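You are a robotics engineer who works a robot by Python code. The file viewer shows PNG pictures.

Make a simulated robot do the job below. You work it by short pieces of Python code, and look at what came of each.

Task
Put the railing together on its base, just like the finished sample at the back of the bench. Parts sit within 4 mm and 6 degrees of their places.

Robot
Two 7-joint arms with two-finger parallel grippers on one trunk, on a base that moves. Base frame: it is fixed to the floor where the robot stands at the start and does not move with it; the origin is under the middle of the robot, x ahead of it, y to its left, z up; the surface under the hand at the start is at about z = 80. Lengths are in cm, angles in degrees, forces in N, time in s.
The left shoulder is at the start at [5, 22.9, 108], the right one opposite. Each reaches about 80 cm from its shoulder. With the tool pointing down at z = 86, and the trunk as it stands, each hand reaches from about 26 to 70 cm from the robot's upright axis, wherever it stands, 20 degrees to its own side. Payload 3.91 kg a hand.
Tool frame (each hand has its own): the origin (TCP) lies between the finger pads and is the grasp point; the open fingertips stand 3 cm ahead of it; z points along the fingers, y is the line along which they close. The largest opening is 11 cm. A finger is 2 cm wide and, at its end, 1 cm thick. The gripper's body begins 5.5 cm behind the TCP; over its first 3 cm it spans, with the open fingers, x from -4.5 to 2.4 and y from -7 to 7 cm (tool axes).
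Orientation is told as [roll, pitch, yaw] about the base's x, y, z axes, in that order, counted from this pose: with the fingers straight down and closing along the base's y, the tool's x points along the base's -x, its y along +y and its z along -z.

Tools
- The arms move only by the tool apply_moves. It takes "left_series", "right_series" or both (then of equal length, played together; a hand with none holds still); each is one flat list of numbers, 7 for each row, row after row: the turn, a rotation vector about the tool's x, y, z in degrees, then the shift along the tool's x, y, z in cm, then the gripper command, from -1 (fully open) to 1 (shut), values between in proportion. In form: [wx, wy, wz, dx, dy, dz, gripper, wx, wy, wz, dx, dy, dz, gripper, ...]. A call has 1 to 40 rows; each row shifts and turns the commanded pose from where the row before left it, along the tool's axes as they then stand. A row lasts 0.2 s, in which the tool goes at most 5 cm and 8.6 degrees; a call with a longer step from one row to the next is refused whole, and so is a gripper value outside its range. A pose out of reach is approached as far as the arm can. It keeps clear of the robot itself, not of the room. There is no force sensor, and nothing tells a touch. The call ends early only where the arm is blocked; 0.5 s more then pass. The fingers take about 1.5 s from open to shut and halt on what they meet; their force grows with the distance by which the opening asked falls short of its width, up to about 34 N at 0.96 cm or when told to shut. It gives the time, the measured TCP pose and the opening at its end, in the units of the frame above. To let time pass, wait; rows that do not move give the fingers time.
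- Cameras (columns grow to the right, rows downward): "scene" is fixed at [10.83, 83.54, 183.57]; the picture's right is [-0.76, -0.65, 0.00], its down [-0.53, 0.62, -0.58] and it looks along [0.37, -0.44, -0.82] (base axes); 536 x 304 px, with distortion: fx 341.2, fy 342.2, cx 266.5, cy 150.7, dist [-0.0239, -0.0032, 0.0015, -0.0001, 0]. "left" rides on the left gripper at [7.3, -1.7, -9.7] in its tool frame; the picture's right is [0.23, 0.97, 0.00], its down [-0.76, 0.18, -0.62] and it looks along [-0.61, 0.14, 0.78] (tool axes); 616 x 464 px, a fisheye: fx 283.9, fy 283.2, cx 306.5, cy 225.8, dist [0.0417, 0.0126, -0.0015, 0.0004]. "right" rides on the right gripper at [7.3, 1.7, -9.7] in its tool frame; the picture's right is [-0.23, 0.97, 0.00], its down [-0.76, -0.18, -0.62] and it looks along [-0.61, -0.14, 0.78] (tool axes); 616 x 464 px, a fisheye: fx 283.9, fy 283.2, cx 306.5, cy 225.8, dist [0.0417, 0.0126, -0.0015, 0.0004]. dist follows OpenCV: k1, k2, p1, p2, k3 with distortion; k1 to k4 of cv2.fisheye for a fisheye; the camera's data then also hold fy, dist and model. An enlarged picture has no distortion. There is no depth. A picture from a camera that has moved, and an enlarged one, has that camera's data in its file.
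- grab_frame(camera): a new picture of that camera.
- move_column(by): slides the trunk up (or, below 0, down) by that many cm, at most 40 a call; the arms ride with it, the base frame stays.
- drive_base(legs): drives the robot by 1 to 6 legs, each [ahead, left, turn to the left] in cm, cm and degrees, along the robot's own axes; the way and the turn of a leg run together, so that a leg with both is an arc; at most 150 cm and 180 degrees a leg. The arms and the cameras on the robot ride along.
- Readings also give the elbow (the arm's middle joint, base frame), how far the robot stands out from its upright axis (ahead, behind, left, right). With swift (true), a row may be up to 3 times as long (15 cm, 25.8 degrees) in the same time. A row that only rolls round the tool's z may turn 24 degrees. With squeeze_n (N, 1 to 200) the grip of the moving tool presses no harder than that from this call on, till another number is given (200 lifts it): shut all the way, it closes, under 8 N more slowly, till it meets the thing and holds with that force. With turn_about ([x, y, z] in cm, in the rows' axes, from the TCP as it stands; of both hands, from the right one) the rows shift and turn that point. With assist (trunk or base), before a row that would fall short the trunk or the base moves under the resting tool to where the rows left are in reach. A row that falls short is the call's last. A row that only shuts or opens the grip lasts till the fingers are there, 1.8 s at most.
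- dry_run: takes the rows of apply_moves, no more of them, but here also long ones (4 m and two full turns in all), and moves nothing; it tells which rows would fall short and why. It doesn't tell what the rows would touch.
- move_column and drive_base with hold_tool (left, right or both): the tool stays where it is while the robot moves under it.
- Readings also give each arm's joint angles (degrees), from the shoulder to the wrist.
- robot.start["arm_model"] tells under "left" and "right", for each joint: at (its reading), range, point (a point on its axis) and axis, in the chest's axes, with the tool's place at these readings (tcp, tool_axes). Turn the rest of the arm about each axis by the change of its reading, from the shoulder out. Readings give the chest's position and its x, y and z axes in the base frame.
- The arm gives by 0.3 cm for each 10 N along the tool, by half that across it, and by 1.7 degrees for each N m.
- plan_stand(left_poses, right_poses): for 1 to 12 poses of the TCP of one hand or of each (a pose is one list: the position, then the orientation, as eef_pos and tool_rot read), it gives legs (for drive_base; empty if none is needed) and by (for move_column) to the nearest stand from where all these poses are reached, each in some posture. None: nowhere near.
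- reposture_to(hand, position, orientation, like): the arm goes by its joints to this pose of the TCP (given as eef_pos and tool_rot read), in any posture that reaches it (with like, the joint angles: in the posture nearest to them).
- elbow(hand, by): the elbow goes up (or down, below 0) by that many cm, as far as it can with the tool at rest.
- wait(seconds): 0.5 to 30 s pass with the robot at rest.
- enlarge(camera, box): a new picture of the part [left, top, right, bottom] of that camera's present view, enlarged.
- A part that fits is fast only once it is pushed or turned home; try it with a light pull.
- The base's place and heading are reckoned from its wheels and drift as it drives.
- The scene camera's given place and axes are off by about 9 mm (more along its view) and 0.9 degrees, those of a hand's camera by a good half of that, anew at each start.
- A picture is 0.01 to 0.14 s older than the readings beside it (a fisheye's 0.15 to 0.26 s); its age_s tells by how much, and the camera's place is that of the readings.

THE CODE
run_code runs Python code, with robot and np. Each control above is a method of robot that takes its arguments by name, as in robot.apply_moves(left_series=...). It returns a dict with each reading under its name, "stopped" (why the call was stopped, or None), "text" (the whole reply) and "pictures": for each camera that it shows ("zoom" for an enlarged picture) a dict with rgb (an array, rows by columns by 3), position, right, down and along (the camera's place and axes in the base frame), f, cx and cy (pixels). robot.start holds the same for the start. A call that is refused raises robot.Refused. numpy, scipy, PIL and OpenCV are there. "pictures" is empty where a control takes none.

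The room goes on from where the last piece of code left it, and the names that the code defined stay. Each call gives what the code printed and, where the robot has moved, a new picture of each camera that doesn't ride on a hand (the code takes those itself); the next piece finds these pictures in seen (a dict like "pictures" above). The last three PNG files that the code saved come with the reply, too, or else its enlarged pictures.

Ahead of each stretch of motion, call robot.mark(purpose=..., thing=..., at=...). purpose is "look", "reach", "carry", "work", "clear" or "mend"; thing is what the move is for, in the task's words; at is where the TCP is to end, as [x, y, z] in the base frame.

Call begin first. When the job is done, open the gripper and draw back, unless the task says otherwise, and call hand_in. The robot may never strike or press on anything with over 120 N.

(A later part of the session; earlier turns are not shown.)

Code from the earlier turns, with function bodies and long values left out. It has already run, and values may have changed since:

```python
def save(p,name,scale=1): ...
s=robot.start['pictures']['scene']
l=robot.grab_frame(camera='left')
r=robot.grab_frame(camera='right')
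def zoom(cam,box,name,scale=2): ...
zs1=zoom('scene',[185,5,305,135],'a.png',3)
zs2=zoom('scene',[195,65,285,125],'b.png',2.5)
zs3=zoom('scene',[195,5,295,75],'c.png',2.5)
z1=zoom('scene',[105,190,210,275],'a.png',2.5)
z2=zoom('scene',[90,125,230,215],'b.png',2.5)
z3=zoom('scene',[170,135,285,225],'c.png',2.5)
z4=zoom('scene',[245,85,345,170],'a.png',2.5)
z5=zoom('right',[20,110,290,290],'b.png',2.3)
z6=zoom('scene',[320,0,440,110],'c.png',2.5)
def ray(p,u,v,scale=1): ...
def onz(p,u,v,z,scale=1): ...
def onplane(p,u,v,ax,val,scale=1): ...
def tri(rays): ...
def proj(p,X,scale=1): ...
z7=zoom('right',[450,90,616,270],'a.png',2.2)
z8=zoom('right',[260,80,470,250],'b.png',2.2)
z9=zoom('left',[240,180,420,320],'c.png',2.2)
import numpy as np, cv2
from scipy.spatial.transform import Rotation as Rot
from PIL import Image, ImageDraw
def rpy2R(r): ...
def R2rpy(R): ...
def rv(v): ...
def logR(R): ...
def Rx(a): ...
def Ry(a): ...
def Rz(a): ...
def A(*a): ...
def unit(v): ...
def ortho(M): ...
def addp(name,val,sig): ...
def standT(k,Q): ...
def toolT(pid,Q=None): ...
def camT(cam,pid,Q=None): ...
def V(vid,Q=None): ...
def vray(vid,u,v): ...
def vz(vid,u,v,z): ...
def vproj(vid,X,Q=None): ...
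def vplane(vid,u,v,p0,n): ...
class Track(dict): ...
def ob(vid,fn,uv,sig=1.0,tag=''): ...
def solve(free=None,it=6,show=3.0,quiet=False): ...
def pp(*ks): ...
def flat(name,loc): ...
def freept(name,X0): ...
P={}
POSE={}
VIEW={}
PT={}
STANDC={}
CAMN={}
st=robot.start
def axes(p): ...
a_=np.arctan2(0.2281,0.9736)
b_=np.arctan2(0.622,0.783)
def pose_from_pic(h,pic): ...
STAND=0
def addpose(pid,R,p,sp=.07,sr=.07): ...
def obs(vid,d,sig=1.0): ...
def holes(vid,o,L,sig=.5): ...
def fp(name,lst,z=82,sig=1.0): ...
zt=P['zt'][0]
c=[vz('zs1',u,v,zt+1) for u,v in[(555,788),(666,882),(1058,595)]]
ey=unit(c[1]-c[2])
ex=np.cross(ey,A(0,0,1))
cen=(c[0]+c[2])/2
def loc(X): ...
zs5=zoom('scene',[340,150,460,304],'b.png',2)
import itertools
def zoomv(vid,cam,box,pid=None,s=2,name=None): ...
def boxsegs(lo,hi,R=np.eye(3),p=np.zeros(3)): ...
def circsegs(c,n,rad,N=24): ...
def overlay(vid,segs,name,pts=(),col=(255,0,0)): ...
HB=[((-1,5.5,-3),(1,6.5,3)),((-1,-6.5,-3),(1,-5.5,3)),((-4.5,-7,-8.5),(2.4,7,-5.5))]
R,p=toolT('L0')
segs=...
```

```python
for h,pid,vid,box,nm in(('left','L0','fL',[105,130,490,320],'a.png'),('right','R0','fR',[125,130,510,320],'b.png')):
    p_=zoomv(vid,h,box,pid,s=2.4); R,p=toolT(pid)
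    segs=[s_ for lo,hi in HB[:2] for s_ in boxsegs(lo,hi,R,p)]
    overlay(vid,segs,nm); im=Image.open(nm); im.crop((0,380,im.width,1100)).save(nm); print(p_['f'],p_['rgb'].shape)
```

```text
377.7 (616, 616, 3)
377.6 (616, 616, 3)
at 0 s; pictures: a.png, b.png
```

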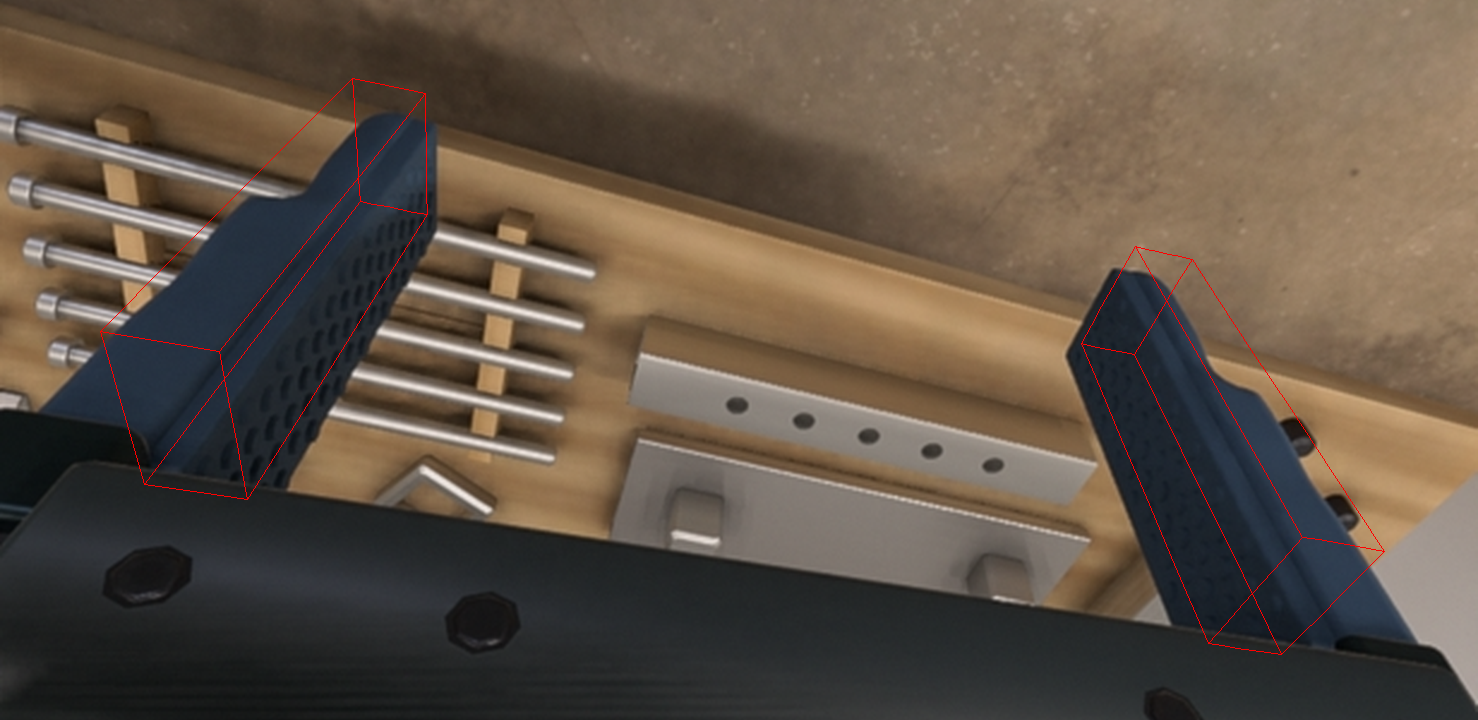

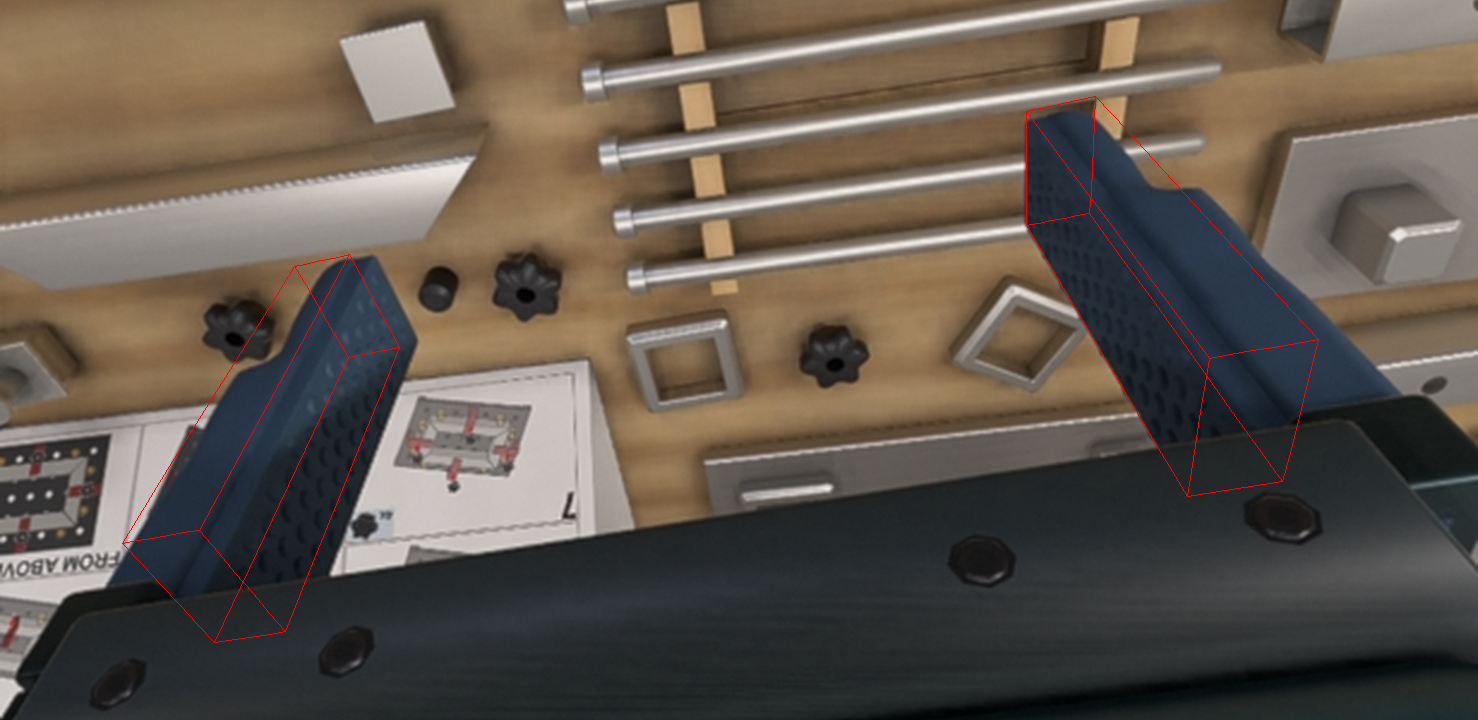

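```python
addp('ftip',[.93,5.5,2.95],A(.1,.05,.07)); addp('screw',[2.4,2.5,-6,5,-6],A(.1,1,1,1,1)); addp('led',[2.4,1,-8.5],A(.3,1,1))
def tp(pid,f):
    def g(Q):
        R,p=toolT(pid,Q); return p+R@A(*f(Q))
    return g
for vid,pid,L in(('fL','L0',[(436,124),(436,230),(1112,268),(1066,356)]),('fR','R0',[(373,257),(417,343),(1028,120),(1026,226)])):
    for (sx,sy),(u,v) in zip(((1,-1),(-1,-1),(1,1),(-1,1)),L):
        ob(vid,tp(pid,lambda Q,sx=sx,sy=sy:(sx*Q['ftip'][0],sy*Q['ftip'][1],Q['ftip'][2])),(u,v+380),.8,'tip')
SCR=[lambda Q:(Q['screw'][0],-Q['screw'][3],Q['screw'][4]),lambda Q:(Q['screw'][0],-Q['screw'][1],Q['screw'][2]),lambda Q:(Q['screw'][0],Q['screw'][1],Q['screw'][2]),lambda Q:(Q['screw'][0],Q['screw'][3],Q['screw'][4])]
VIEW['r0']=dict(cam='right',pid='R0',pic=r['pictures']['right'],s=1.5)
for vid,pid,L,dv in(('fL','L0',[(148,575),(483,622)],380),('fR','R0',[(118,683),(346,651),(982,560),(1283,518)],380),('l0','L0',[(198,425),(325,453),(627,491),(714,494)],0),('r0','R0',[(226,472),(311,466),(594,428),(711,403)],0)):
    for f,(u,v) in zip(SCR,L): ob(vid,tp(pid,f),(u,v+dv),.7,'screw')
ob('l0',tp('L0',lambda Q:Q['led']),(548,632),.7,'led');ob('r0',tp('R0',lambda Q:Q['led']),(486,584),.7,'led')
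solve(it=15)
pp('cam_left','cam_right','cam_scene','ftip','screw','led','zt','base','dbase','dpost','drail','pose_L0','pose_R0')
AM=robot.start['arm_model']
LIM={h:np.array(AM[h]['range']) for h in AM}
def fk(h,q,chest=(0,0,108.,0),full=False):
    m=AM[h];R=np.eye(3);t=np.zeros(3);pts=[];axs=[]
    for i in range(7):
        a=unit(m['axis'][i]);c=A(*m['point'][i]);pts.append(R@c+t);axs.append(R@a)
        Ri=rv(a*(q[i]-m['at'][i]));t=t+R@(c-Ri@c);R=R@Ri
    Rc=Rz(chest[3]);pc=A(*chest[:3])
    Rt=Rc@R@ortho(np.array(m['tool_axes']).T);pt=Rc@(R@A(*m['tcp'])+t)+pc
    if full: return Rt,pt,np.array(pts)@Rc.T+pc,np.array(axs)@Rc.T
    return Rt,pt
def ik(h,R,p,q0,chest,it=60,center=0.):
    q=np.array(q0,float);lo,hi=LIM[h].T
    for _ in range(it):
        Rt,pt,pts,axs=fk(h,q,chest,True)
        e=np.r_[p-pt,np.radians(logR(R@Rt.T))*20]
        J=np.vstack([np.cross(axs,pt-pts).T,axs.T*20])
        if np.abs(e).max()<.01 and center==0: break
        Ji=J.T@np.linalg.inv(J@J.T+.5*np.eye(6));dq=np.degrees(Ji@e)
        if center:
            u=(q-(lo+hi)/2)/((hi-lo)/2);dq+=(np.eye(7)-Ji@J)@(-center*u**5*20)
        dq*=min(1,15/np.abs(dq).max());q=np.clip(q+dq,lo,hi)
    Rt,pt=fk(h,q,chest);return q,np.linalg.norm(np.r_[p-pt,np.radians(logR(R@Rt.T))*20])
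for h in AM: print(fk(h,st[h+'_joint angles'],full=True)[1:3])
```

```text
rms 0.63 n 252 []
cam_left [ 0.072 -0.213 -0.183 -0.125  0.106 -0.225] +- [0.029 0.053 0.118 0.131 0.116 0.081]
cam_right [-0.285  0.094 -0.769  0.155  0.239 -0.157] +- [0.022 0.052 0.122 0.111 0.085 0.071]
cam_scene [ 0.474  0.034 -1.209  0.2    0.334 -0.241] +- [0.324 0.389 0.456 0.165 0.148 0.092]
ftip [0.942 5.456 2.979] +- [0.014 0.042 0.067]
screw [ 2.281  2.464 -6.15   4.49  -6.147] +- [0.052 0.032 0.095 0.056 0.095]
led [ 2.418  0.638 -8.492] +- [0.068 0.015 0.104]
zt [79.887] +- [0.218]
base [64.674 46.558 -4.011] +- [0.21  0.163 0.142]
dbase [15.987  4.876  1.027] +- [0.075 0.052 0.055]
dpost [14.008  1.879  4.002 -0.003 -0.011] +- [0.062 0.014 0.018 0.021 0.043]
drail [15.996 11.03 ] +- [0.082 0.057]
pose_L0 [ 0.003 -0.012  0.002 -0.014  0.003  0.008] +- [0.064 0.065 0.064 0.065 0.067 0.066]
pose_R0 [ 0.002  0.014 -0.003 -0.014  0.002 -0.018] +- [0.064 0.066 0.064 0.061 0.066 0.066]
(array([ 25.844,  32.679, 112.838]), array([[  5.   ,  16.46 , 108.   ],
       [  5.   ,  22.9  , 108.   ],
       [  3.661,  30.973, 112.424],
       [  2.172,  49.461, 123.862],
       [ 10.16 ,  44.974, 127.36 ],
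       [ 25.828,  32.697, 131.838],
       [ 25.832,  32.692, 126.338]]))
(array([ 41.374,   4.722, 111.537]), array([[  5.   , -16.46 , 108.   ],
       [  5.   , -22.9  , 108.   ],
       [ 13.732, -23.245, 111.184],
       [ 33.978, -22.124, 119.159],
       [ 37.603, -13.928, 123.151],
       [ 41.371,   4.71 , 130.537],
       [ 41.367,   4.711, 125.037]]))
at 0 s; pictures: none, as the robot has not moved
```

```python
src2=r'''
from scipy.spatial.transform import Slerp
from scipy.interpolate import PchipInterpolator
ENV={}
def obox(name,c,half,R=np.eye(3)):
    if np.isscalar(R): R=Rz(R)
    ENV[name]=(np.array(c,float),np.array(half,float),R)
def sdf(box,X):
    c,h,R=box; q=np.abs((X-c)@R)-h
    return np.linalg.norm(np.maximum(q,0),axis=1)+np.minimum(q.max(1),0)
def bpts(lo,hi,step=1.0):
    g=[np.linspace(a,b,max(2,int(np.ceil((b-a)/step))+1)) for a,b in zip(lo,hi)]
    X=np.array(np.meshgrid(*g)).reshape(3,-1).T
    return X[((np.abs(X-lo)<1e-6)|(np.abs(X-hi)<1e-6)).any(1)]
def handpts(h,w):
    out={}
    f=np.vstack([bpts((-.95,w/2,1),(.95,w/2+1,3),.7),bpts((-1.1,w/2,-2),(1.1,w/2+1.6,1)),bpts((-1.3,w/2,-5.5),(1.3,w/2+2.3,-2),1.3)])
    out['finger']=(np.vstack([f,f*A(1,-1,1)]),0)
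    out['body']=(np.vstack([bpts((-2.4,-6.6,-11.5),(2.4,6.6,-5.5),1.3),bpts((-4.5,-3.5,-12),(-2.4,3.5,-7),1.3)]),0)
    out['wrist']=(np.array([[0,0,-13.],[0,0,-15.5]]),4.0); out['wrist2']=(np.array([[0,0,-19.]]),5.3)
    sg=-1 if h=='left' else 1
    out['cam']=(np.array([[7.9,1.85*sg,-10.6],[5.5,1.3*sg,-12]]),2.2)
    return out
def robotpts(h,R,p,w,el=None,sh=None):
    out={k:(X@R.T+p,r) for k,(X,r) in handpts(h,w).items()}
    if el is not None:
        wr=p-19*R[:,2]; out['fore']=(np.linspace(wr,el,10),4.8); out['elbow']=(el[None],7.); out['upper']=(np.linspace(el,sh,6),6.)
    return out
def clear(parts,skip=()):
    res={}
    for n,b in ENV.items():
        if n in skip: continue
        for k,(X,r) in parts.items():
            if (n,k) in skip: continue
            d=sdf(b,X).min()-r
            res[(n,k)]=d
    return res
def selfclear(a,b):
    m=(99,None)
    for k,(X,r) in a.items():
        for k2,(Y,r2) in b.items():
            d=np.sqrt(((X[::3,None]-Y[None,::3])**2).sum(2)).min() if min(len(X),len(Y))>30 else np.sqrt(((X[:,None]-Y[None])**2).sum(2)).min()
            if d-r-r2<m[0]: m=(d-r-r2,k,k2)
    return m
def g_of(w): return float(np.clip(1-w/5.5,-1,1))
def tool(z,x):
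    z=unit(z);x=unit(np.array(x,float)-z*(z@np.array(x,float)));return np.stack([x,np.cross(z,x),z],1)
def dense(R,p,w,wps,blend=4.0):
    Rs=[R];ps=[np.array(p,float)];ws=[w]
    for a in wps:
        Rs.append(Rs[-1] if a[0] is None else a[0]);ps.append(ps[-1] if a[1] is None else np.array(a[1],float));ws.append(ws[-1] if len(a)<3 or a[2] is None else a[2])
    L=[max(np.linalg.norm(ps[i+1]-ps[i]),np.linalg.norm(logR(Rs[i].T@Rs[i+1]))*.55,1e-3) for i in range(len(ps)-1)]
    s=np.r_[0,np.cumsum(L)];N=max(int(s[-1]/.1),20);t=np.linspace(0,s[-1],N)
    X=np.stack([np.interp(t,s,np.array(ps)[:,k]) for k in range(3)],1);W=np.interp(t,s,ws)
    Q=Slerp(s,Rot.from_matrix(Rs))(np.clip(t,0,s[-1])).as_quat()
    for i in range(1,N):
        if Q[i]@Q[i-1]<0: Q[i]*=-1
    Y=np.hstack([X,Q]);C=np.vstack([np.zeros(7),np.cumsum(Y,0)]);k=np.minimum(np.minimum(np.arange(N),np.arange(N)[::-1]),int(blend/.1));i=np.arange(N)
    Y=(C[i+k+1]-C[i-k])/(2*k+1)[:,None]
    return t,Y[:,:3],Y[:,3:]/np.linalg.norm(Y[:,3:],axis=1)[:,None],W
def nrows(D,v):
    return int(np.ceil(D[0][-1]/v))+(2 if D[0][-1]>2.5*v else 0)
def sample(D,n,ease=True):
    t,X,Q,W=D
    vel=np.ones(n)
    if ease and n>=5: vel[[0,-1]]=.35;vel[[1,-2]]=.72
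    u=np.cumsum(vel)/vel.sum()*t[-1]
    f=lambda Y:np.stack([np.interp(u,t,Y[:,k]) for k in range(Y.shape[1])],1)
    return list(zip(Rot.from_quat(f(Q)).as_matrix(),f(X),np.interp(u,t,W)))
def torows(R,p,path):
    rows=[]
    for R2,p2,w in path:
        rows+=list(logR(R.T@R2))+list(R.T@(p2-p))+[g_of(w)];R,p=R2,p2
    return [round(float(x),5) for x in rows]
def plan(left=None,right=None,v=4.0,blend=4.0,n=None,ease=True,frm=None):
    frm=frm or CMD
    D={h:dense(*frm[h],w_,blend) for h,w_ in(('left',left),('right',right)) if w_ is not None}
    n=n or max(nrows(d,v) for d in D.values())
    return {h:sample(d,n,ease) for h,d in D.items()}
HELD={'left':None,'right':None}
def check(pl,skip=(),thr=2.0,q0=None,chest=None,frm=None,center=.3,verbose=True):
    frm=frm or CMD; chest=chest or CHEST; q={h:np.array((q0 or QJ)[h],float) for h in('left','right')}
    n=len(next(iter(pl.values())));worst={};sc=(99,);err={h:0 for h in pl};qs={h:[] for h in pl};el={}
    for i in range(n):
        parts={}
        for h in('left','right'):
            R,p,w=pl[h][i] if h in pl else frm[h]
            if h in pl:
                q[h],e=ik(h,R,p,q[h],chest,it=3,center=center);q[h],e=ik(h,R,p,q[h],chest);err[h]=max(err[h],e);qs[h].append(q[h])
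            pts=fk(h,q[h],chest,True)[2];el[h]=pts[3]
            if HELD[h] is not None: w=max(w,HELD[h]['w'])
            parts[h]=robotpts(h,R,p,w,pts[3],pts[1])
            if HELD[h] is not None: parts[h]['held']=(HELD[h]['pts']@R.T+p,0)
            if h in pl:
                for k,d in clear(parts[h],skip).items():
                    if d<worst.get((h[0],)+k,(thr,))[0]: worst[(h[0],)+k]=(d,i)
        m=selfclear(parts['left'],parts['right'])
        if m[0]<sc[0]: sc=m+(i,)
    if verbose:
        print('rows',n,'ikerr',{h:round(float(e),2) for h,e in err.items()},'self',round(float(sc[0]),1),sc[1:])
        print('  near:',['%s %s-%s %.1f@%d'%(*k,*v) for k,v in sorted(worst.items(),key=lambda x:x[1][0])][:12])
        for h in pl:
            a=np.array(qs[h]);print(' ',h,'q end',np.round(q[h]).tolist(),'margin',np.round(np.minimum(a-LIM[h][:,0],LIM[h][:,1]-a).min(0)).tolist(),'elbow',np.round(el[h]).tolist())
    return q,{h:(pl[h][-1] if h in pl else frm[h]) for h in('left','right')}
'''
open('lib2.py','w').write(src2);exec(src2)
zt=P['zt'][0]
def W(x,y,z=0):
    b=P['base'];return A(b[0],b[1],P['zt'][0])+Rz(b[2])@A(x,y,z)
def toW(X):
    b=P['base'];return (np.array(X)-A(b[0],b[1],P['zt'][0]))@Rz(b[2])
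def RW(): return Rz(P['base'][2])
print('capsL',[vz('z1',u,v,zt+2) for u,v in[(678,487),(726,609),(992,561)]])
print('capsR',vz('z4',958,54,zt+2),[vz('z5',u,v,zt+2) for u,v in[(1210,778),(583,946)]])
print('endL',[vz('zs4' if 0 else 'z1',u,v,zt+1.8) for u,v in[(491,355),(525,447),(635,396),(600,304)]])
print('endR',[vz('z5',u,v,zt+1.8) for u,v in[(1111,509),(1199,490),(1230,579),(1146,597)]])
print('sadR',[vz('z5',u,v,zt+2.2) for u,v in[(713,843),(777,825),(823,881)]])
print('mitreL',[vz('z1',u,v,zt+4) for u,v in[(855,488),(889,341)]],[vz('z2',u,v,zt+4) for u,v in[(447,517),(583,525)]],vz('z1',878,528,zt))
print('R tubes',[vz('z5',u,v,zt+4) for u,v in[(1253,630),(1198,719),(690,716),(805,772),(638,724),(625,797),(320,770),(445,822),(527,585),(517,677),(181,640),(328,704)]])
print('knobs',[vz('z5',u,v,zt+2) for u,v in[(1305,776),(1000,823),(577,877)]],P['pt_knob1'])
print('sign',[vz('z5',u,v,zt) for u,v in[(1372,848),(682,928)]],'plate',[vz('z5',u,v,zt+2.5) for u,v in[(155,618),(598,1028)]])
print('rack',[toW(vz('z8',u,v,zt+1.6)) for u,v in[(234,380),(291,372),(328,970),(371,966),(1031,250),(1096,240)]])
print('bar0',[toW(vz('z8',u,v,zt+1.7)) for u,v in[(72,472),(108,468),(92,436),(97,507),(600,358),(604,403),(1260,283)]])
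print('hole',[vz('z3',u,v,zt+3.8) for u,v in[(802,413),(835,413)]],[vz('z9',u,v,zt+3.8) for u,v in[(651,650),(700,650)]])
print('railhole',[vz('z2',u,v,zt+3.8) for u,v in[(250,518),(281,518)]])
print('capdia',[vz('z1',u,v,zt+1.5) for u,v in[(963,568),(1026,568)]])
pp('postA','postB','rail','pt_sad_fr','pt_sad_fl','pt_sad_br','pt_sadpin')
```

```text
capsL [array([59.166, 76.712, 81.887]), array([54.617, 78.359, 81.887]), array([49.054, 71.425, 81.887])]
capsR [ 57.556 -12.282  81.887] [array([ 57.269, -12.732,  81.887]), array([ 60.137, -52.928,  81.887])]
endL [array([68.058, 77.932, 81.687]), array([64.414, 79.243, 81.687]), array([62.995, 75.579, 81.687]), array([66.678, 74.21 , 81.687])]
endR [array([ 43.686, -11.564,  81.687]), array([43.778, -7.649, 81.687]), array([47.687, -7.848, 81.687]), array([ 47.636, -11.812,  81.687])]
sadR [array([ 55.137, -39.951,  82.087]), array([ 54.853, -35.852,  82.087]), array([ 58.773, -35.952,  82.087])]
mitreL [array([53.656, 72.983, 83.887]), array([56.769, 68.741, 83.887])] [array([80.429, 69.321, 83.887]), array([76.065, 66.038, 83.887])] [53.691 72.98  79.887]
R tubes [array([49.298, -6.978, 83.887]), array([ 52.903, -11.048,  83.887]), array([ 47.538, -33.678,  83.887]), array([ 51.423, -30.539,  83.887]), array([ 47.367, -36.317,  83.887]), array([ 50.741, -40.035,  83.887]), array([ 46.14 , -52.998,  83.887]), array([ 50.033, -49.908,  83.887]), array([ 40.605, -35.773,  83.887]), array([ 44.096, -39.737,  83.887]), array([ 39.346, -52.414,  83.887]), array([ 43.323, -49.22 ,  83.887])]
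knobs [array([58.232, -8.001, 81.887]), array([ 57.467, -24.583,  81.887]), array([ 55.621, -49.109,  81.887])] [66.7    7.561 82.045]
sign [array([64.943, -6.643, 79.887]), array([ 61.522, -48.896,  79.887])] plate [array([ 38.478, -54.736,  82.387]), array([ 65.999, -56.859,  82.387])]
rack [array([-18.335, -44.899,   1.6  ]), array([-18.3  , -43.489,   1.6  ]), array([ -0.655, -44.959,   1.6  ]), array([ -0.595, -43.598,   1.6  ]), array([-18.262, -25.952,   1.6  ]), array([-18.243, -24.481,   1.6  ])]
bar0 [array([-16.838, -49.331,   1.7  ]), array([-16.793, -48.406,   1.7  ]), array([-17.614, -48.63 ,   1.7  ]), array([-15.886, -48.901,   1.7  ]), array([-17.478, -36.015,   1.7  ]), array([-16.42 , -35.944,   1.7  ]), array([-16.726, -20.53 ,   1.7  ])]
hole [array([53.171, 44.514, 83.687]), array([52.176, 43.656, 83.687])] [array([52.779, 43.433, 83.687]), array([52.474, 44.702, 83.687])]
railhole [array([86.438, 74.41 , 83.687]), array([85.509, 73.609, 83.687])]
capdia [array([49.813, 72.173, 81.387]), array([48.186, 70.775, 81.387])]
postA [52.654 44.078 -4.107] +- [0.154 0.144 0.112]
postB [74.392 47.672 -1.033] +- [0.242 0.175 0.169]
rail [85.152 62.994 -4.089] +- [0.302 0.24  0.155]
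pt_sad_fr [73.825 73.818 81.869] +- [0.273 0.289 0.231]
pt_sad_fl [73.329 77.743 82.15 ] +- [0.274 0.307 0.229]
pt_sad_br [77.557 74.192 82.1  ] +- [0.29  0.293 0.231]
pt_sadpin [75.34  76.034 86.286] +- [0.304 0.325 0.248]
at 0 s; pictures: none, as the robot has not moved
```

```python
zt=P['zt'][0]
def seg_box(name,a,b,hw,z0,z1):
    a=A(*a);b=A(*b);d=b-a;obox(name,(*(a+b)/2,zt+(z0+z1)/2),(np.linalg.norm(d)/2,hw,(z1-z0)/2),np.degrees(np.arctan2(d[1],d[0])))
obox('table',W(2.3,-45,-2),(23,85,2),RW());obox('wall',W(30.5,-45,40),(5,150,80),RW())
obox('base',W(0,0,.5),(4.9,16,.5),RW())
for n,y in(('stubL',11),('stubR',-11)): obox(n,W(0,y,3),(1.7,1.7,2),RW())
for n,L in(('postA',14),('postB',14),('rail',16)): obox(n,(*P[n][:2],zt+1.9),(1.9,L,1.9),P[n][2])
seg_box('mitreL',(53.5,71.0),(80.2,67.4),1.95,0,4)
seg_box('mitre1',(51.2,-7.1),(49.5,-33.8),1.95,0,4);seg_box('mitre2',(49.2,-35),(48.1,-53),1.95,0,4);seg_box('mitre3',(42.5,-34.5),(41.3,-52.5),1.95,0,4)
for i,(x,y) in enumerate([(66.7,7.56),(58.3,-7.9),(57.5,-24.5),(55.6,-49.1)]): obox('knob%d'%i,(x,y,zt+1.1),(1.9,1.9,1.1))
CAPS=dict(capL1=(59.17,76.7),capL2=(54.6,78.36),capL3=(49.05,71.4),capR1=(57.35,-12.6),capR2=(60.1,-52.9))
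for n,(x,y) in CAPS.items(): obox(n,(x,y,zt+1.05),(1.05,1.05,1.05))
obox('endL',(65.55,76.75,zt+.9),(1.95,1.95,.9),-20.5);obox('endR',(45.7,-9.7,zt+.9),(1.95,1.95,.9),-1.5)
obox('sadL',(75.45,76,zt+1.1),(1.95,1.95,1.1),6);obox('sadLp',(75.45,76,zt+4.4),(1.1,1.1,2.2));obox('sadR',(56.9,-37.9,zt+1.1),(1.95,1.95,1.1),1);obox('sadRp',(56.9,-37.9,zt+4.4),(1.1,1.1,2.2))
obox('col1',(68.35,18.35,zt+.6),(2.85,2.85,.6),53.3);obox('col2',(65.95,-.6,zt+.6),(2.85,2.85,.6),-2)
obox('strip1',W(-9.5,-44.25,.8),(8.9,.7,.8),RW());obox('strip2',W(-9.5,-25.2,.8),(8.9,.7,.8),RW())
for i in range(5): obox('bar%d'%i,W(-16.75+3.6*i,-35,1.7),(.55,14.3,.55),RW());obox('head%d'%i,W(-16.75+3.6*i,-48.85,1.7),(.85,.45,.85),RW())
c=[vz('zs1',u,v,zt+1) for u,v in[(555,788),(1058,595)]];sc_=(c[0]+c[1])/2;sc_[2]=zt;print(sc_,toW(sc_))
obox('sampbase',sc_+A(0,0,.5),(4.9,16,.5),RW());obox('sample',sc_+A(0,0,18),(2.9,16.4,18),RW())
t_=vplane('zs1',1067,143,A(64.94,-6.64,zt),RW()[:,1]);b0=A(64.94,-6.64,zt);b1=A(61.52,-48.9,zt);u_=unit(t_-b0);e_=unit(b0-b1);u_=unit(u_-e_*(u_@e_));print(t_,u_)
obox('sign',(b0+b1)/2+(t_-b0)/2,(.3,21.3,np.linalg.norm(t_-b0)/2),np.stack([np.cross(e_,u_),e_,u_],1))
obox('plate',(51.5,-72,zt+1.3),(14,16.2,1.3),-4.3);obox('studs',(52,-72,zt+5),(10,11,5),-4.3)
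QJ={h:np.array(st[h+'_joint angles']) for h in('left','right')}
SA=A(21.5,29,0)
CHEST=(SA[0],SA[1],108,0)
F0={h:(POSE[k]['R'],POSE[k]['p']+SA,11.) for h,k in(('left','L0'),('right','R0'))}
def down(az,tilt=0,taz=0):
    # tool pointing down with camera at azimuth az, then leaned so that it points toward azimuth taz by tilt
    R=tool((0,0,-1),(np.cos(np.radians(az)),np.sin(np.radians(az)),0))
    return rv(A(np.sin(np.radians(taz)),-np.cos(np.radians(taz)),0)*tilt)@R
print(down(180,30,0)[:,2])
def test(h,R,p,w,skip=(),chest=None,q0=None):
    chest=chest or CHEST;out=[]
    rng=np.random.default_rng(0);lo,hi=LIM[h].T
    for k in range(14):
        q,e=ik(h,R,p,(q0 or QJ)[h] if k==0 else lo+(hi-lo)*(.2+.6*rng.random(7)),chest,it=25,center=.5);q,e=ik(h,R,p,q,chest)
        if e<.05:
            pts=fk(h,q,chest,True)[2];cl=clear(robotpts(h,R,p,w,pts[3],pts[1]),skip)
            out.append((np.minimum(q-lo,hi-q).min(),q,pts[3],sorted((round(float(d),1),k) for k,d in cl.items())[:4]))
    if not out: print(h,'no ik');return
    m,q,el,cl=max(out,key=lambda o:o[0]+(20 if o is out[0] else 0));print(h,'marg %.0f'%m,np.round(q).tolist(),np.round(el).tolist(),cl)
test('left',down(233.3),A(68.35,18.35,zt+3.25),7.5,('col1','table'))
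for az,t,ta in((88,0,0),(178,25,-2),(88,15,-92),(268,15,-92),(178,15,-2)): test('right',down(az,t,ta),A(65.95,-.6,zt+.3)-3*down(az,t,ta)[:,2],7.2,('col2','table'))
print('far cap')
for az,t,ta in((-60,40,-60),(120,35,-60),(-75,40,-75),(-90,40,-90),(-60,45,-60)): test('right',down(az,t,ta),A(60.1,-52.9,zt+1)-2.6*down(az,t,ta)[:,2],4,('capR2','table'))
print('saddles')
for az,t,ta in((-89,0,0),(-89,15,-89),(1,15,1)): test('right',down(az,t,ta),A(56.9,-37.9,zt+1.7)-3*down(az,t,ta)[:,2],6,('sadR','sadRp','table'))
test('left',down(6),A(75.45,76,zt+4.7),6,('sadL','sadLp','table'))
```

```text
[79.59  14.14  79.887] [ 17.147 -31.295   0.   ]
[ 79.565  -7.666 106.198] [ 0.485 -0.039  0.874]
[ 0.5    0.    -0.866]
left marg 16 [78.0, -7.0, -84.0, 64.0, -104.0, 92.0, -57.0] [56.0, 46.0, 102.0] [(1.3, ('strip2', 'finger')), (1.8, ('sample', 'body')), (2.0, ('sampbase', 'finger')), (2.3, ('bar4', 'finger'))]
right marg 32 [84.0, 61.0, -92.0, 105.0, -95.0, 83.0, -44.0] [43.0, -20.0, 106.0] [(0.9, ('head4', 'finger')), (1.1, ('bar4', 'finger')), (1.3, ('strip1', 'finger')), (1.9, ('sign', 'body'))]
right marg 19 [75.0, 72.0, -90.0, 125.0, -124.0, 68.0, -119.0] [37.0, -23.0, 105.0] [(0.8, ('sign', 'finger')), (1.0, ('knob0', 'finger')), (2.9, ('strip1', 'finger')), (3.1, ('knob1', 'finger'))]
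right marg 25 [91.0, 52.0, -103.0, 105.0, -101.0, 90.0, -34.0] [47.0, -17.0, 108.0] [(0.7, ('strip1', 'finger')), (1.1, ('bar4', 'finger')), (1.1, ('head4', 'finger')), (2.7, ('sampbase', 'finger'))]
right marg 0 [122.0, 36.0, -147.0, 105.0, -81.0, 63.0, 147.0] [49.0, -11.0, 120.0] [(0.7, ('strip1', 'finger')), (1.1, ('bar4', 'finger')), (1.1, ('head4', 'finger')), (2.7, ('sampbase', 'finger'))]
right marg 26 [79.0, 68.0, -90.0, 118.0, -111.0, 74.0, -126.0] [40.0, -22.0, 105.0] [(0.8, ('sign', 'finger')), (1.0, ('knob0', 'finger')), (3.3, ('sign', 'body')), (3.5, ('strip1', 'finger'))]
far cap
right marg 40 [85.0, 88.0, -107.0, 59.0, -109.0, 38.0, 48.0] [30.0, -25.0, 107.0] [(0.4, ('sign', 'finger')), (0.7, ('knob3', 'finger')), (1.0, ('plate', 'finger')), (1.8, ('mitre2', 'body'))]
right marg 51 [63.0, 33.0, 81.0, 53.0, -43.0, -63.0, -26.0] [49.0, -13.0, 97.0] [(-0.7, ('sadRp', 'cam')), (0.5, ('sign', 'finger')), (0.9, ('knob3', 'finger')), (1.0, ('plate', 'finger'))]
right marg 38 [86.0, 83.0, -109.0, 57.0, -116.0, 48.0, 68.0] [32.0, -24.0, 107.0] [(0.0, ('sign', 'body')), (0.1, ('knob3', 'finger')), (0.1, ('sign', 'finger')), (1.6, ('plate', 'finger'))]
right marg 36 [86.0, 75.0, -111.0, 49.0, -116.0, 57.0, 80.0] [36.0, -23.0, 107.0] [(-0.3, ('sign', 'body')), (-0.1, ('sign', 'finger')), (0.0, ('knob3', 'finger')), (2.3, ('plate', 'finger'))]
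right marg 39 [83.0, 89.0, -108.0, 64.0, -120.0, 35.0, 60.0] [29.0, -25.0, 107.0] [(0.4, ('sign', 'finger')), (0.6, ('knob3', 'finger')), (1.0, ('plate', 'finger')), (1.1, ('mitre2', 'body'))]
saddles
right marg 33 [92.0, 87.0, -101.0, 65.0, -86.0, 82.0, 67.0] [30.0, -25.0, 108.0] [(1.2, ('mitre2', 'finger')), (1.8, ('sign', 'finger')), (3.1, ('mitre1', 'finger')), (3.5, ('sign', 'body'))]
right marg 37 [92.0, 91.0, -102.0, 81.0, -103.0, 78.0, 81.0] [28.0, -25.0, 108.0] [(1.2, ('mitre2', 'finger')), (1.8, ('sign', 'finger')), (2.4, ('mitre1', 'finger')), (3.7, ('sign', 'body'))]
right marg 50 [76.0, 97.0, -88.0, 75.0, -79.0, 65.0, -25.0] [25.0, -25.0, 109.0] [(3.5, ('mitre1', 'finger')), (3.8, ('mitre2', 'finger')), (4.3, ('sign', 'finger')), (4.8, ('knob3', 'finger'))]
left marg 29 [100.0, 54.0, -118.0, 60.0, -74.0, 76.0, 9.0] [46.0, 76.0, 111.0] [(1.2, ('mitreL', 'finger')), (6.2, ('endL', 'finger')), (6.2, ('mitreL', 'body')), (6.8, ('rail', 'finger'))]
at 0 s; pictures: none, as the robot has not moved
```

```python
LOG=[]
robot.mark(purpose='reach',thing='collars of the railing',at=[68.4,18.4,83.2])
res=robot.drive_base(legs=[[12,16,0]]);LOG.append(res);print(res['text'])
```

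```text
time: 2.3
left_eef_pos: [37.87, 48.63, 112.96]
left_tool_rot: [-0.1, 0.0, 0.4]
left_gripper_width: 11.0
left_joint angles: [16.8, 119.8, 19.9, 121.9, -44.4, 102.6, -141.9]
left_elbow: [13.82, 65.41, 123.86]
right_eef_pos: [53.49, 20.82, 111.62]
right_tool_rot: [-0.1, -0.1, 0.3]
right_gripper_width: 11.0
right_joint angles: [110.0, 2.1, -73.3, 74.7, -74.1, 111.2, -101.4]
right_elbow: [46.17, -6.19, 119.16]
trunk travel left (down, up): [-30.0, 20.3]
robot x, y, heading: [12.32, 15.72, 0.1]
stands out: [45.9, 29.5, 56.9, 29.5]
chest position: [12.28, 15.82, 108.08]
chest axes: [[1.0, 0.0065, -0.0001], [-0.0065, 1.0, -0.0001], [0.0001, 0.0001, 1.0]]
at 2 s; pictures: scene
```

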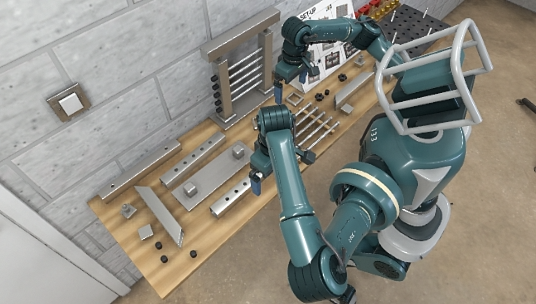

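```python
gl=robot.grab_frame(camera='left')['pictures']['left'];gr=robot.grab_frame(camera='right')['pictures']['right']
Image.fromarray(np.hstack([gl['rgb'],gr['rgb']])).save('a.png')
zoomv('t1','scene',[330,130,480,300],s=1.6,name='b.png')
for h,g in(('left',gl),('right',gr)):
    R,p=pose_from_pic(h,g);print(p,R2rpy(R))
```

```text
[ 37.853  48.64  112.861] [ 0.061 -0.075  0.382]
[ 53.474  20.775 111.565] [ 0.035 -0.122  0.389]
at 2 s; pictures: a.png, b.png
```

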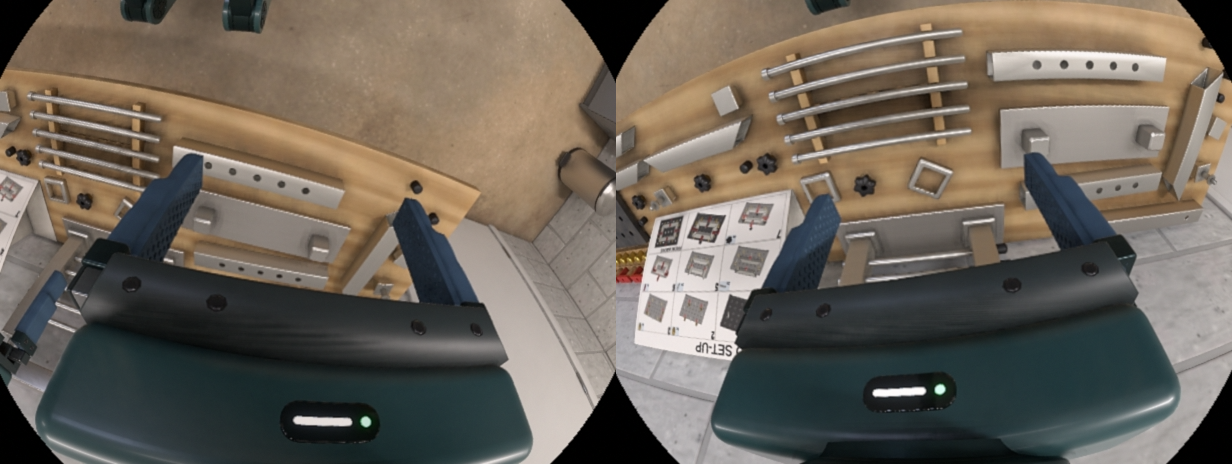

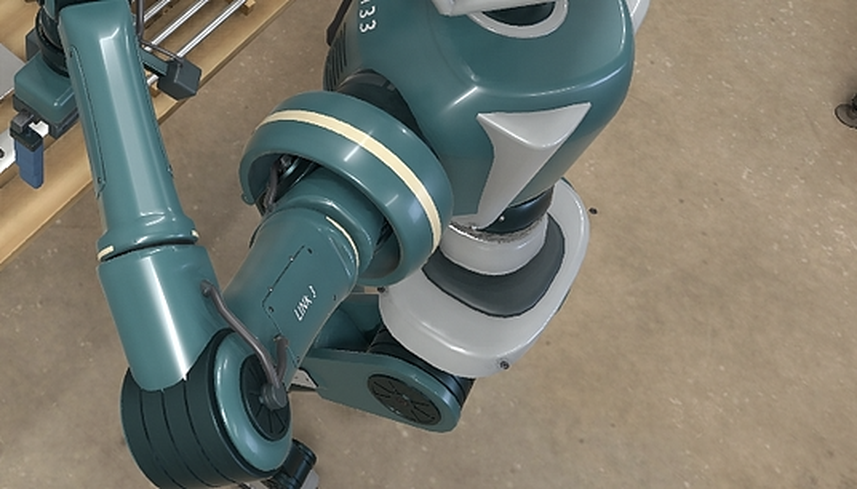

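```python
res=robot.drive_base(legs=[[9.3,13.1,0]]);LOG.append(res);print(res['text'])
gl=robot.grab_frame(camera='left')['pictures']['left'];gr=robot.grab_frame(camera='right')['pictures']['right']
Image.fromarray(np.hstack([gl['rgb'],gr['rgb']])).save('a.png')
for h,g in(('left',gl),('right',gr)):
    R,p=pose_from_pic(h,g);print(p,R2rpy(R))
```

```text
time: 4.3
left_eef_pos: [47.47, 62.05, 112.83]
left_tool_rot: [0.0, 0.0, 0.3]
left_gripper_width: 11.0
left_joint angles: [16.8, 119.8, 19.9, 121.9, -44.4, 102.6, -141.9]
left_elbow: [23.71, 78.72, 124.12]
right_eef_pos: [63.25, 34.18, 111.5]
right_tool_rot: [-0.1, -0.1, 0.3]
right_gripper_width: 11.0
right_joint angles: [110.0, 2.1, -73.3, 74.7, -74.1, 111.2, -101.4]
right_elbow: [55.7, 7.19, 119.34]
trunk travel left (down, up): [-30.0, 20.3]
robot x, y, heading: [21.72, 29.5, 0.4]
stands out: [45.9, 29.5, 56.9, 29.5]
chest position: [21.8, 29.39, 108.01]
chest axes: [[1.0, 0.0052, -0.0001], [-0.0052, 1.0, -0.0003], [0.0001, 0.0003, 1.0]]
[ 47.471  62.138 112.819] [-0.023 -0.152  0.239]
[ 63.065  34.167 111.664] [-0.129 -0.154  0.23 ]
at 4 s; pictures: scene, a.png
```

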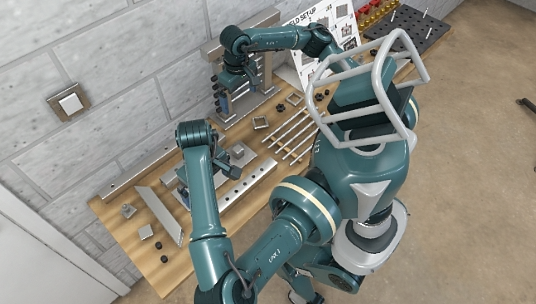

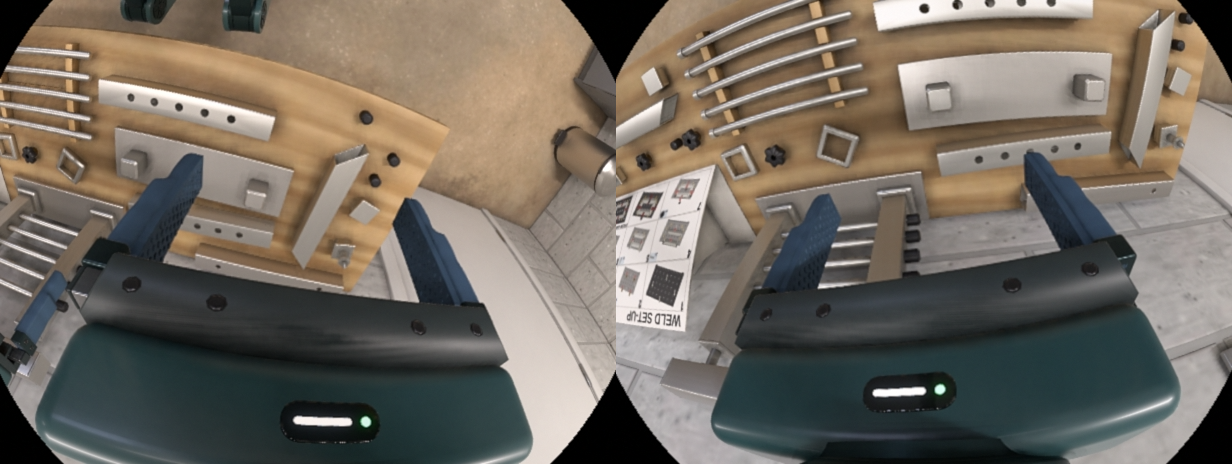

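```python
for k in('L0','R0'): POSE[k]['stand']=1
STANDC[1]=A(0,0,0);addp('stand1',[0,0,0],A(.5,.5,.4));STAND=0
CHEST=(21.78,29.33,108.,.3)
CUR={};NP={'left':0,'right':0};HIST=[];PIC={}
def meanR(Rs,w): return Rot.from_matrix(Rs).mean(weights=w).as_matrix()
def rec(res,hands=('left','right'),verbose=True):
    global CHEST
    LOG.append(res)
    cz=res['chest position'][2]; tz=108+(-30-res['trunk travel left (down, up)'][0])
    CHEST=(CHEST[0],CHEST[1],tz,CHEST[3])
    for h in hands:
        QJ[h]=np.array(res[h+'_joint angles'])
        g=robot.grab_frame(camera=h)['pictures'][h];PIC[h]=g
        Rp,pp_=pose_from_pic(h,g);Rr=rpy2R(res[h+'_tool_rot']);pr=A(*res[h+'_eef_pos']);Rf,pf=fk(h,QJ[h],CHEST)
        R=meanR([Rp,Rr],[1,1]);p=(pp_+pr)/2
        NP[h]+=1;pid=h[0].upper()+str(NP[h]);addpose(pid,R,p,.06,.055);CUR[h]=pid
        VIEW[pid]=dict(cam=h,pid=pid,pic=g,s=1)
        HIST.append(dict(h=h,pid=pid,Rp=Rp,pp=pp_,Rr=Rr,pr=pr,Rf=Rf,pf=pf,cmd=CMD.get(h),q=QJ[h].copy(),chest=CHEST,cread=res['chest position'],w=res[h+'_gripper_width']))
        if verbose:
            c=CMD.get(h) or (R,p)
            print(pid,'p',np.round(p,2),'w',res[h+'_gripper_width'],'-cmd',np.round(p-c[1],2),np.round(logR(R@c[0].T),2),'fk-cmd',np.round(pf-c[1],2),np.round(logR(Rf@c[0].T),2),'q',np.round(QJ[h]).astype(int).tolist(),'el',np.round(res[h+'_elbow']).astype(int).tolist())
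    if verbose: print('t',res['time'],'trunk',round(tz,1),'stopped',res['stopped'])
CMD={}
for h in('left','right'):
    R,p=fk(h,res[h+'_joint angles'],CHEST);CMD[h]=(R,p,11.)
rec(res)
def aim(vid,h,X,rad,s=1.7,name=None):
    # enlarge around world points X
    base=CUR[h] if h!='scene' else 'S'
    uv=vproj(base,np.atleast_2d(X));lo=uv.min(0)-rad;hi=uv.max(0)+rad
    Wd,Hd=(536,304) if h=='scene' else (616,464)
    lo=np.maximum(lo,0);hi=np.minimum(hi,[Wd,Hd])
    return zoomv(vid,h,[*lo,*hi],None if h=='scene' else base,s,name)
VIEW['S']=dict(cam='scene',pid=None,pic=s,s=1)
zoomv('a1','left',[90,60,310,260],CUR['left'],2,'a.png')
zoomv('a2','right',[275,0,505,185],CUR['right'],2,'b.png')
zoomv('a3','right',[90,90,255,215],CUR['right'],1.7,'c.png')
```

```text
L1 p [ 47.47  62.09 112.82] w 11.0 -cmd [ 0.02 -0.05 -0.01] [ 0.05 -0.02 -0.03] fk-cmd [0. 0. 0.] [0. 0. 0.] q [17, 120, 20, 122, -44, 103, -142] el [24, 79, 124]
R1 p [ 63.16  34.17 111.58] w 11.0 -cmd [ 0.03 -0.1   0.05] [-0.15 -0.12  0.01] fk-cmd [0. 0. 0.] [0. 0. 0.] q [110, 2, -73, 75, -74, 111, -101] el [56, 7, 119]
t 4.3 trunk 108.0 stopped None
at 4 s; pictures: a.png, b.png, c.png
```

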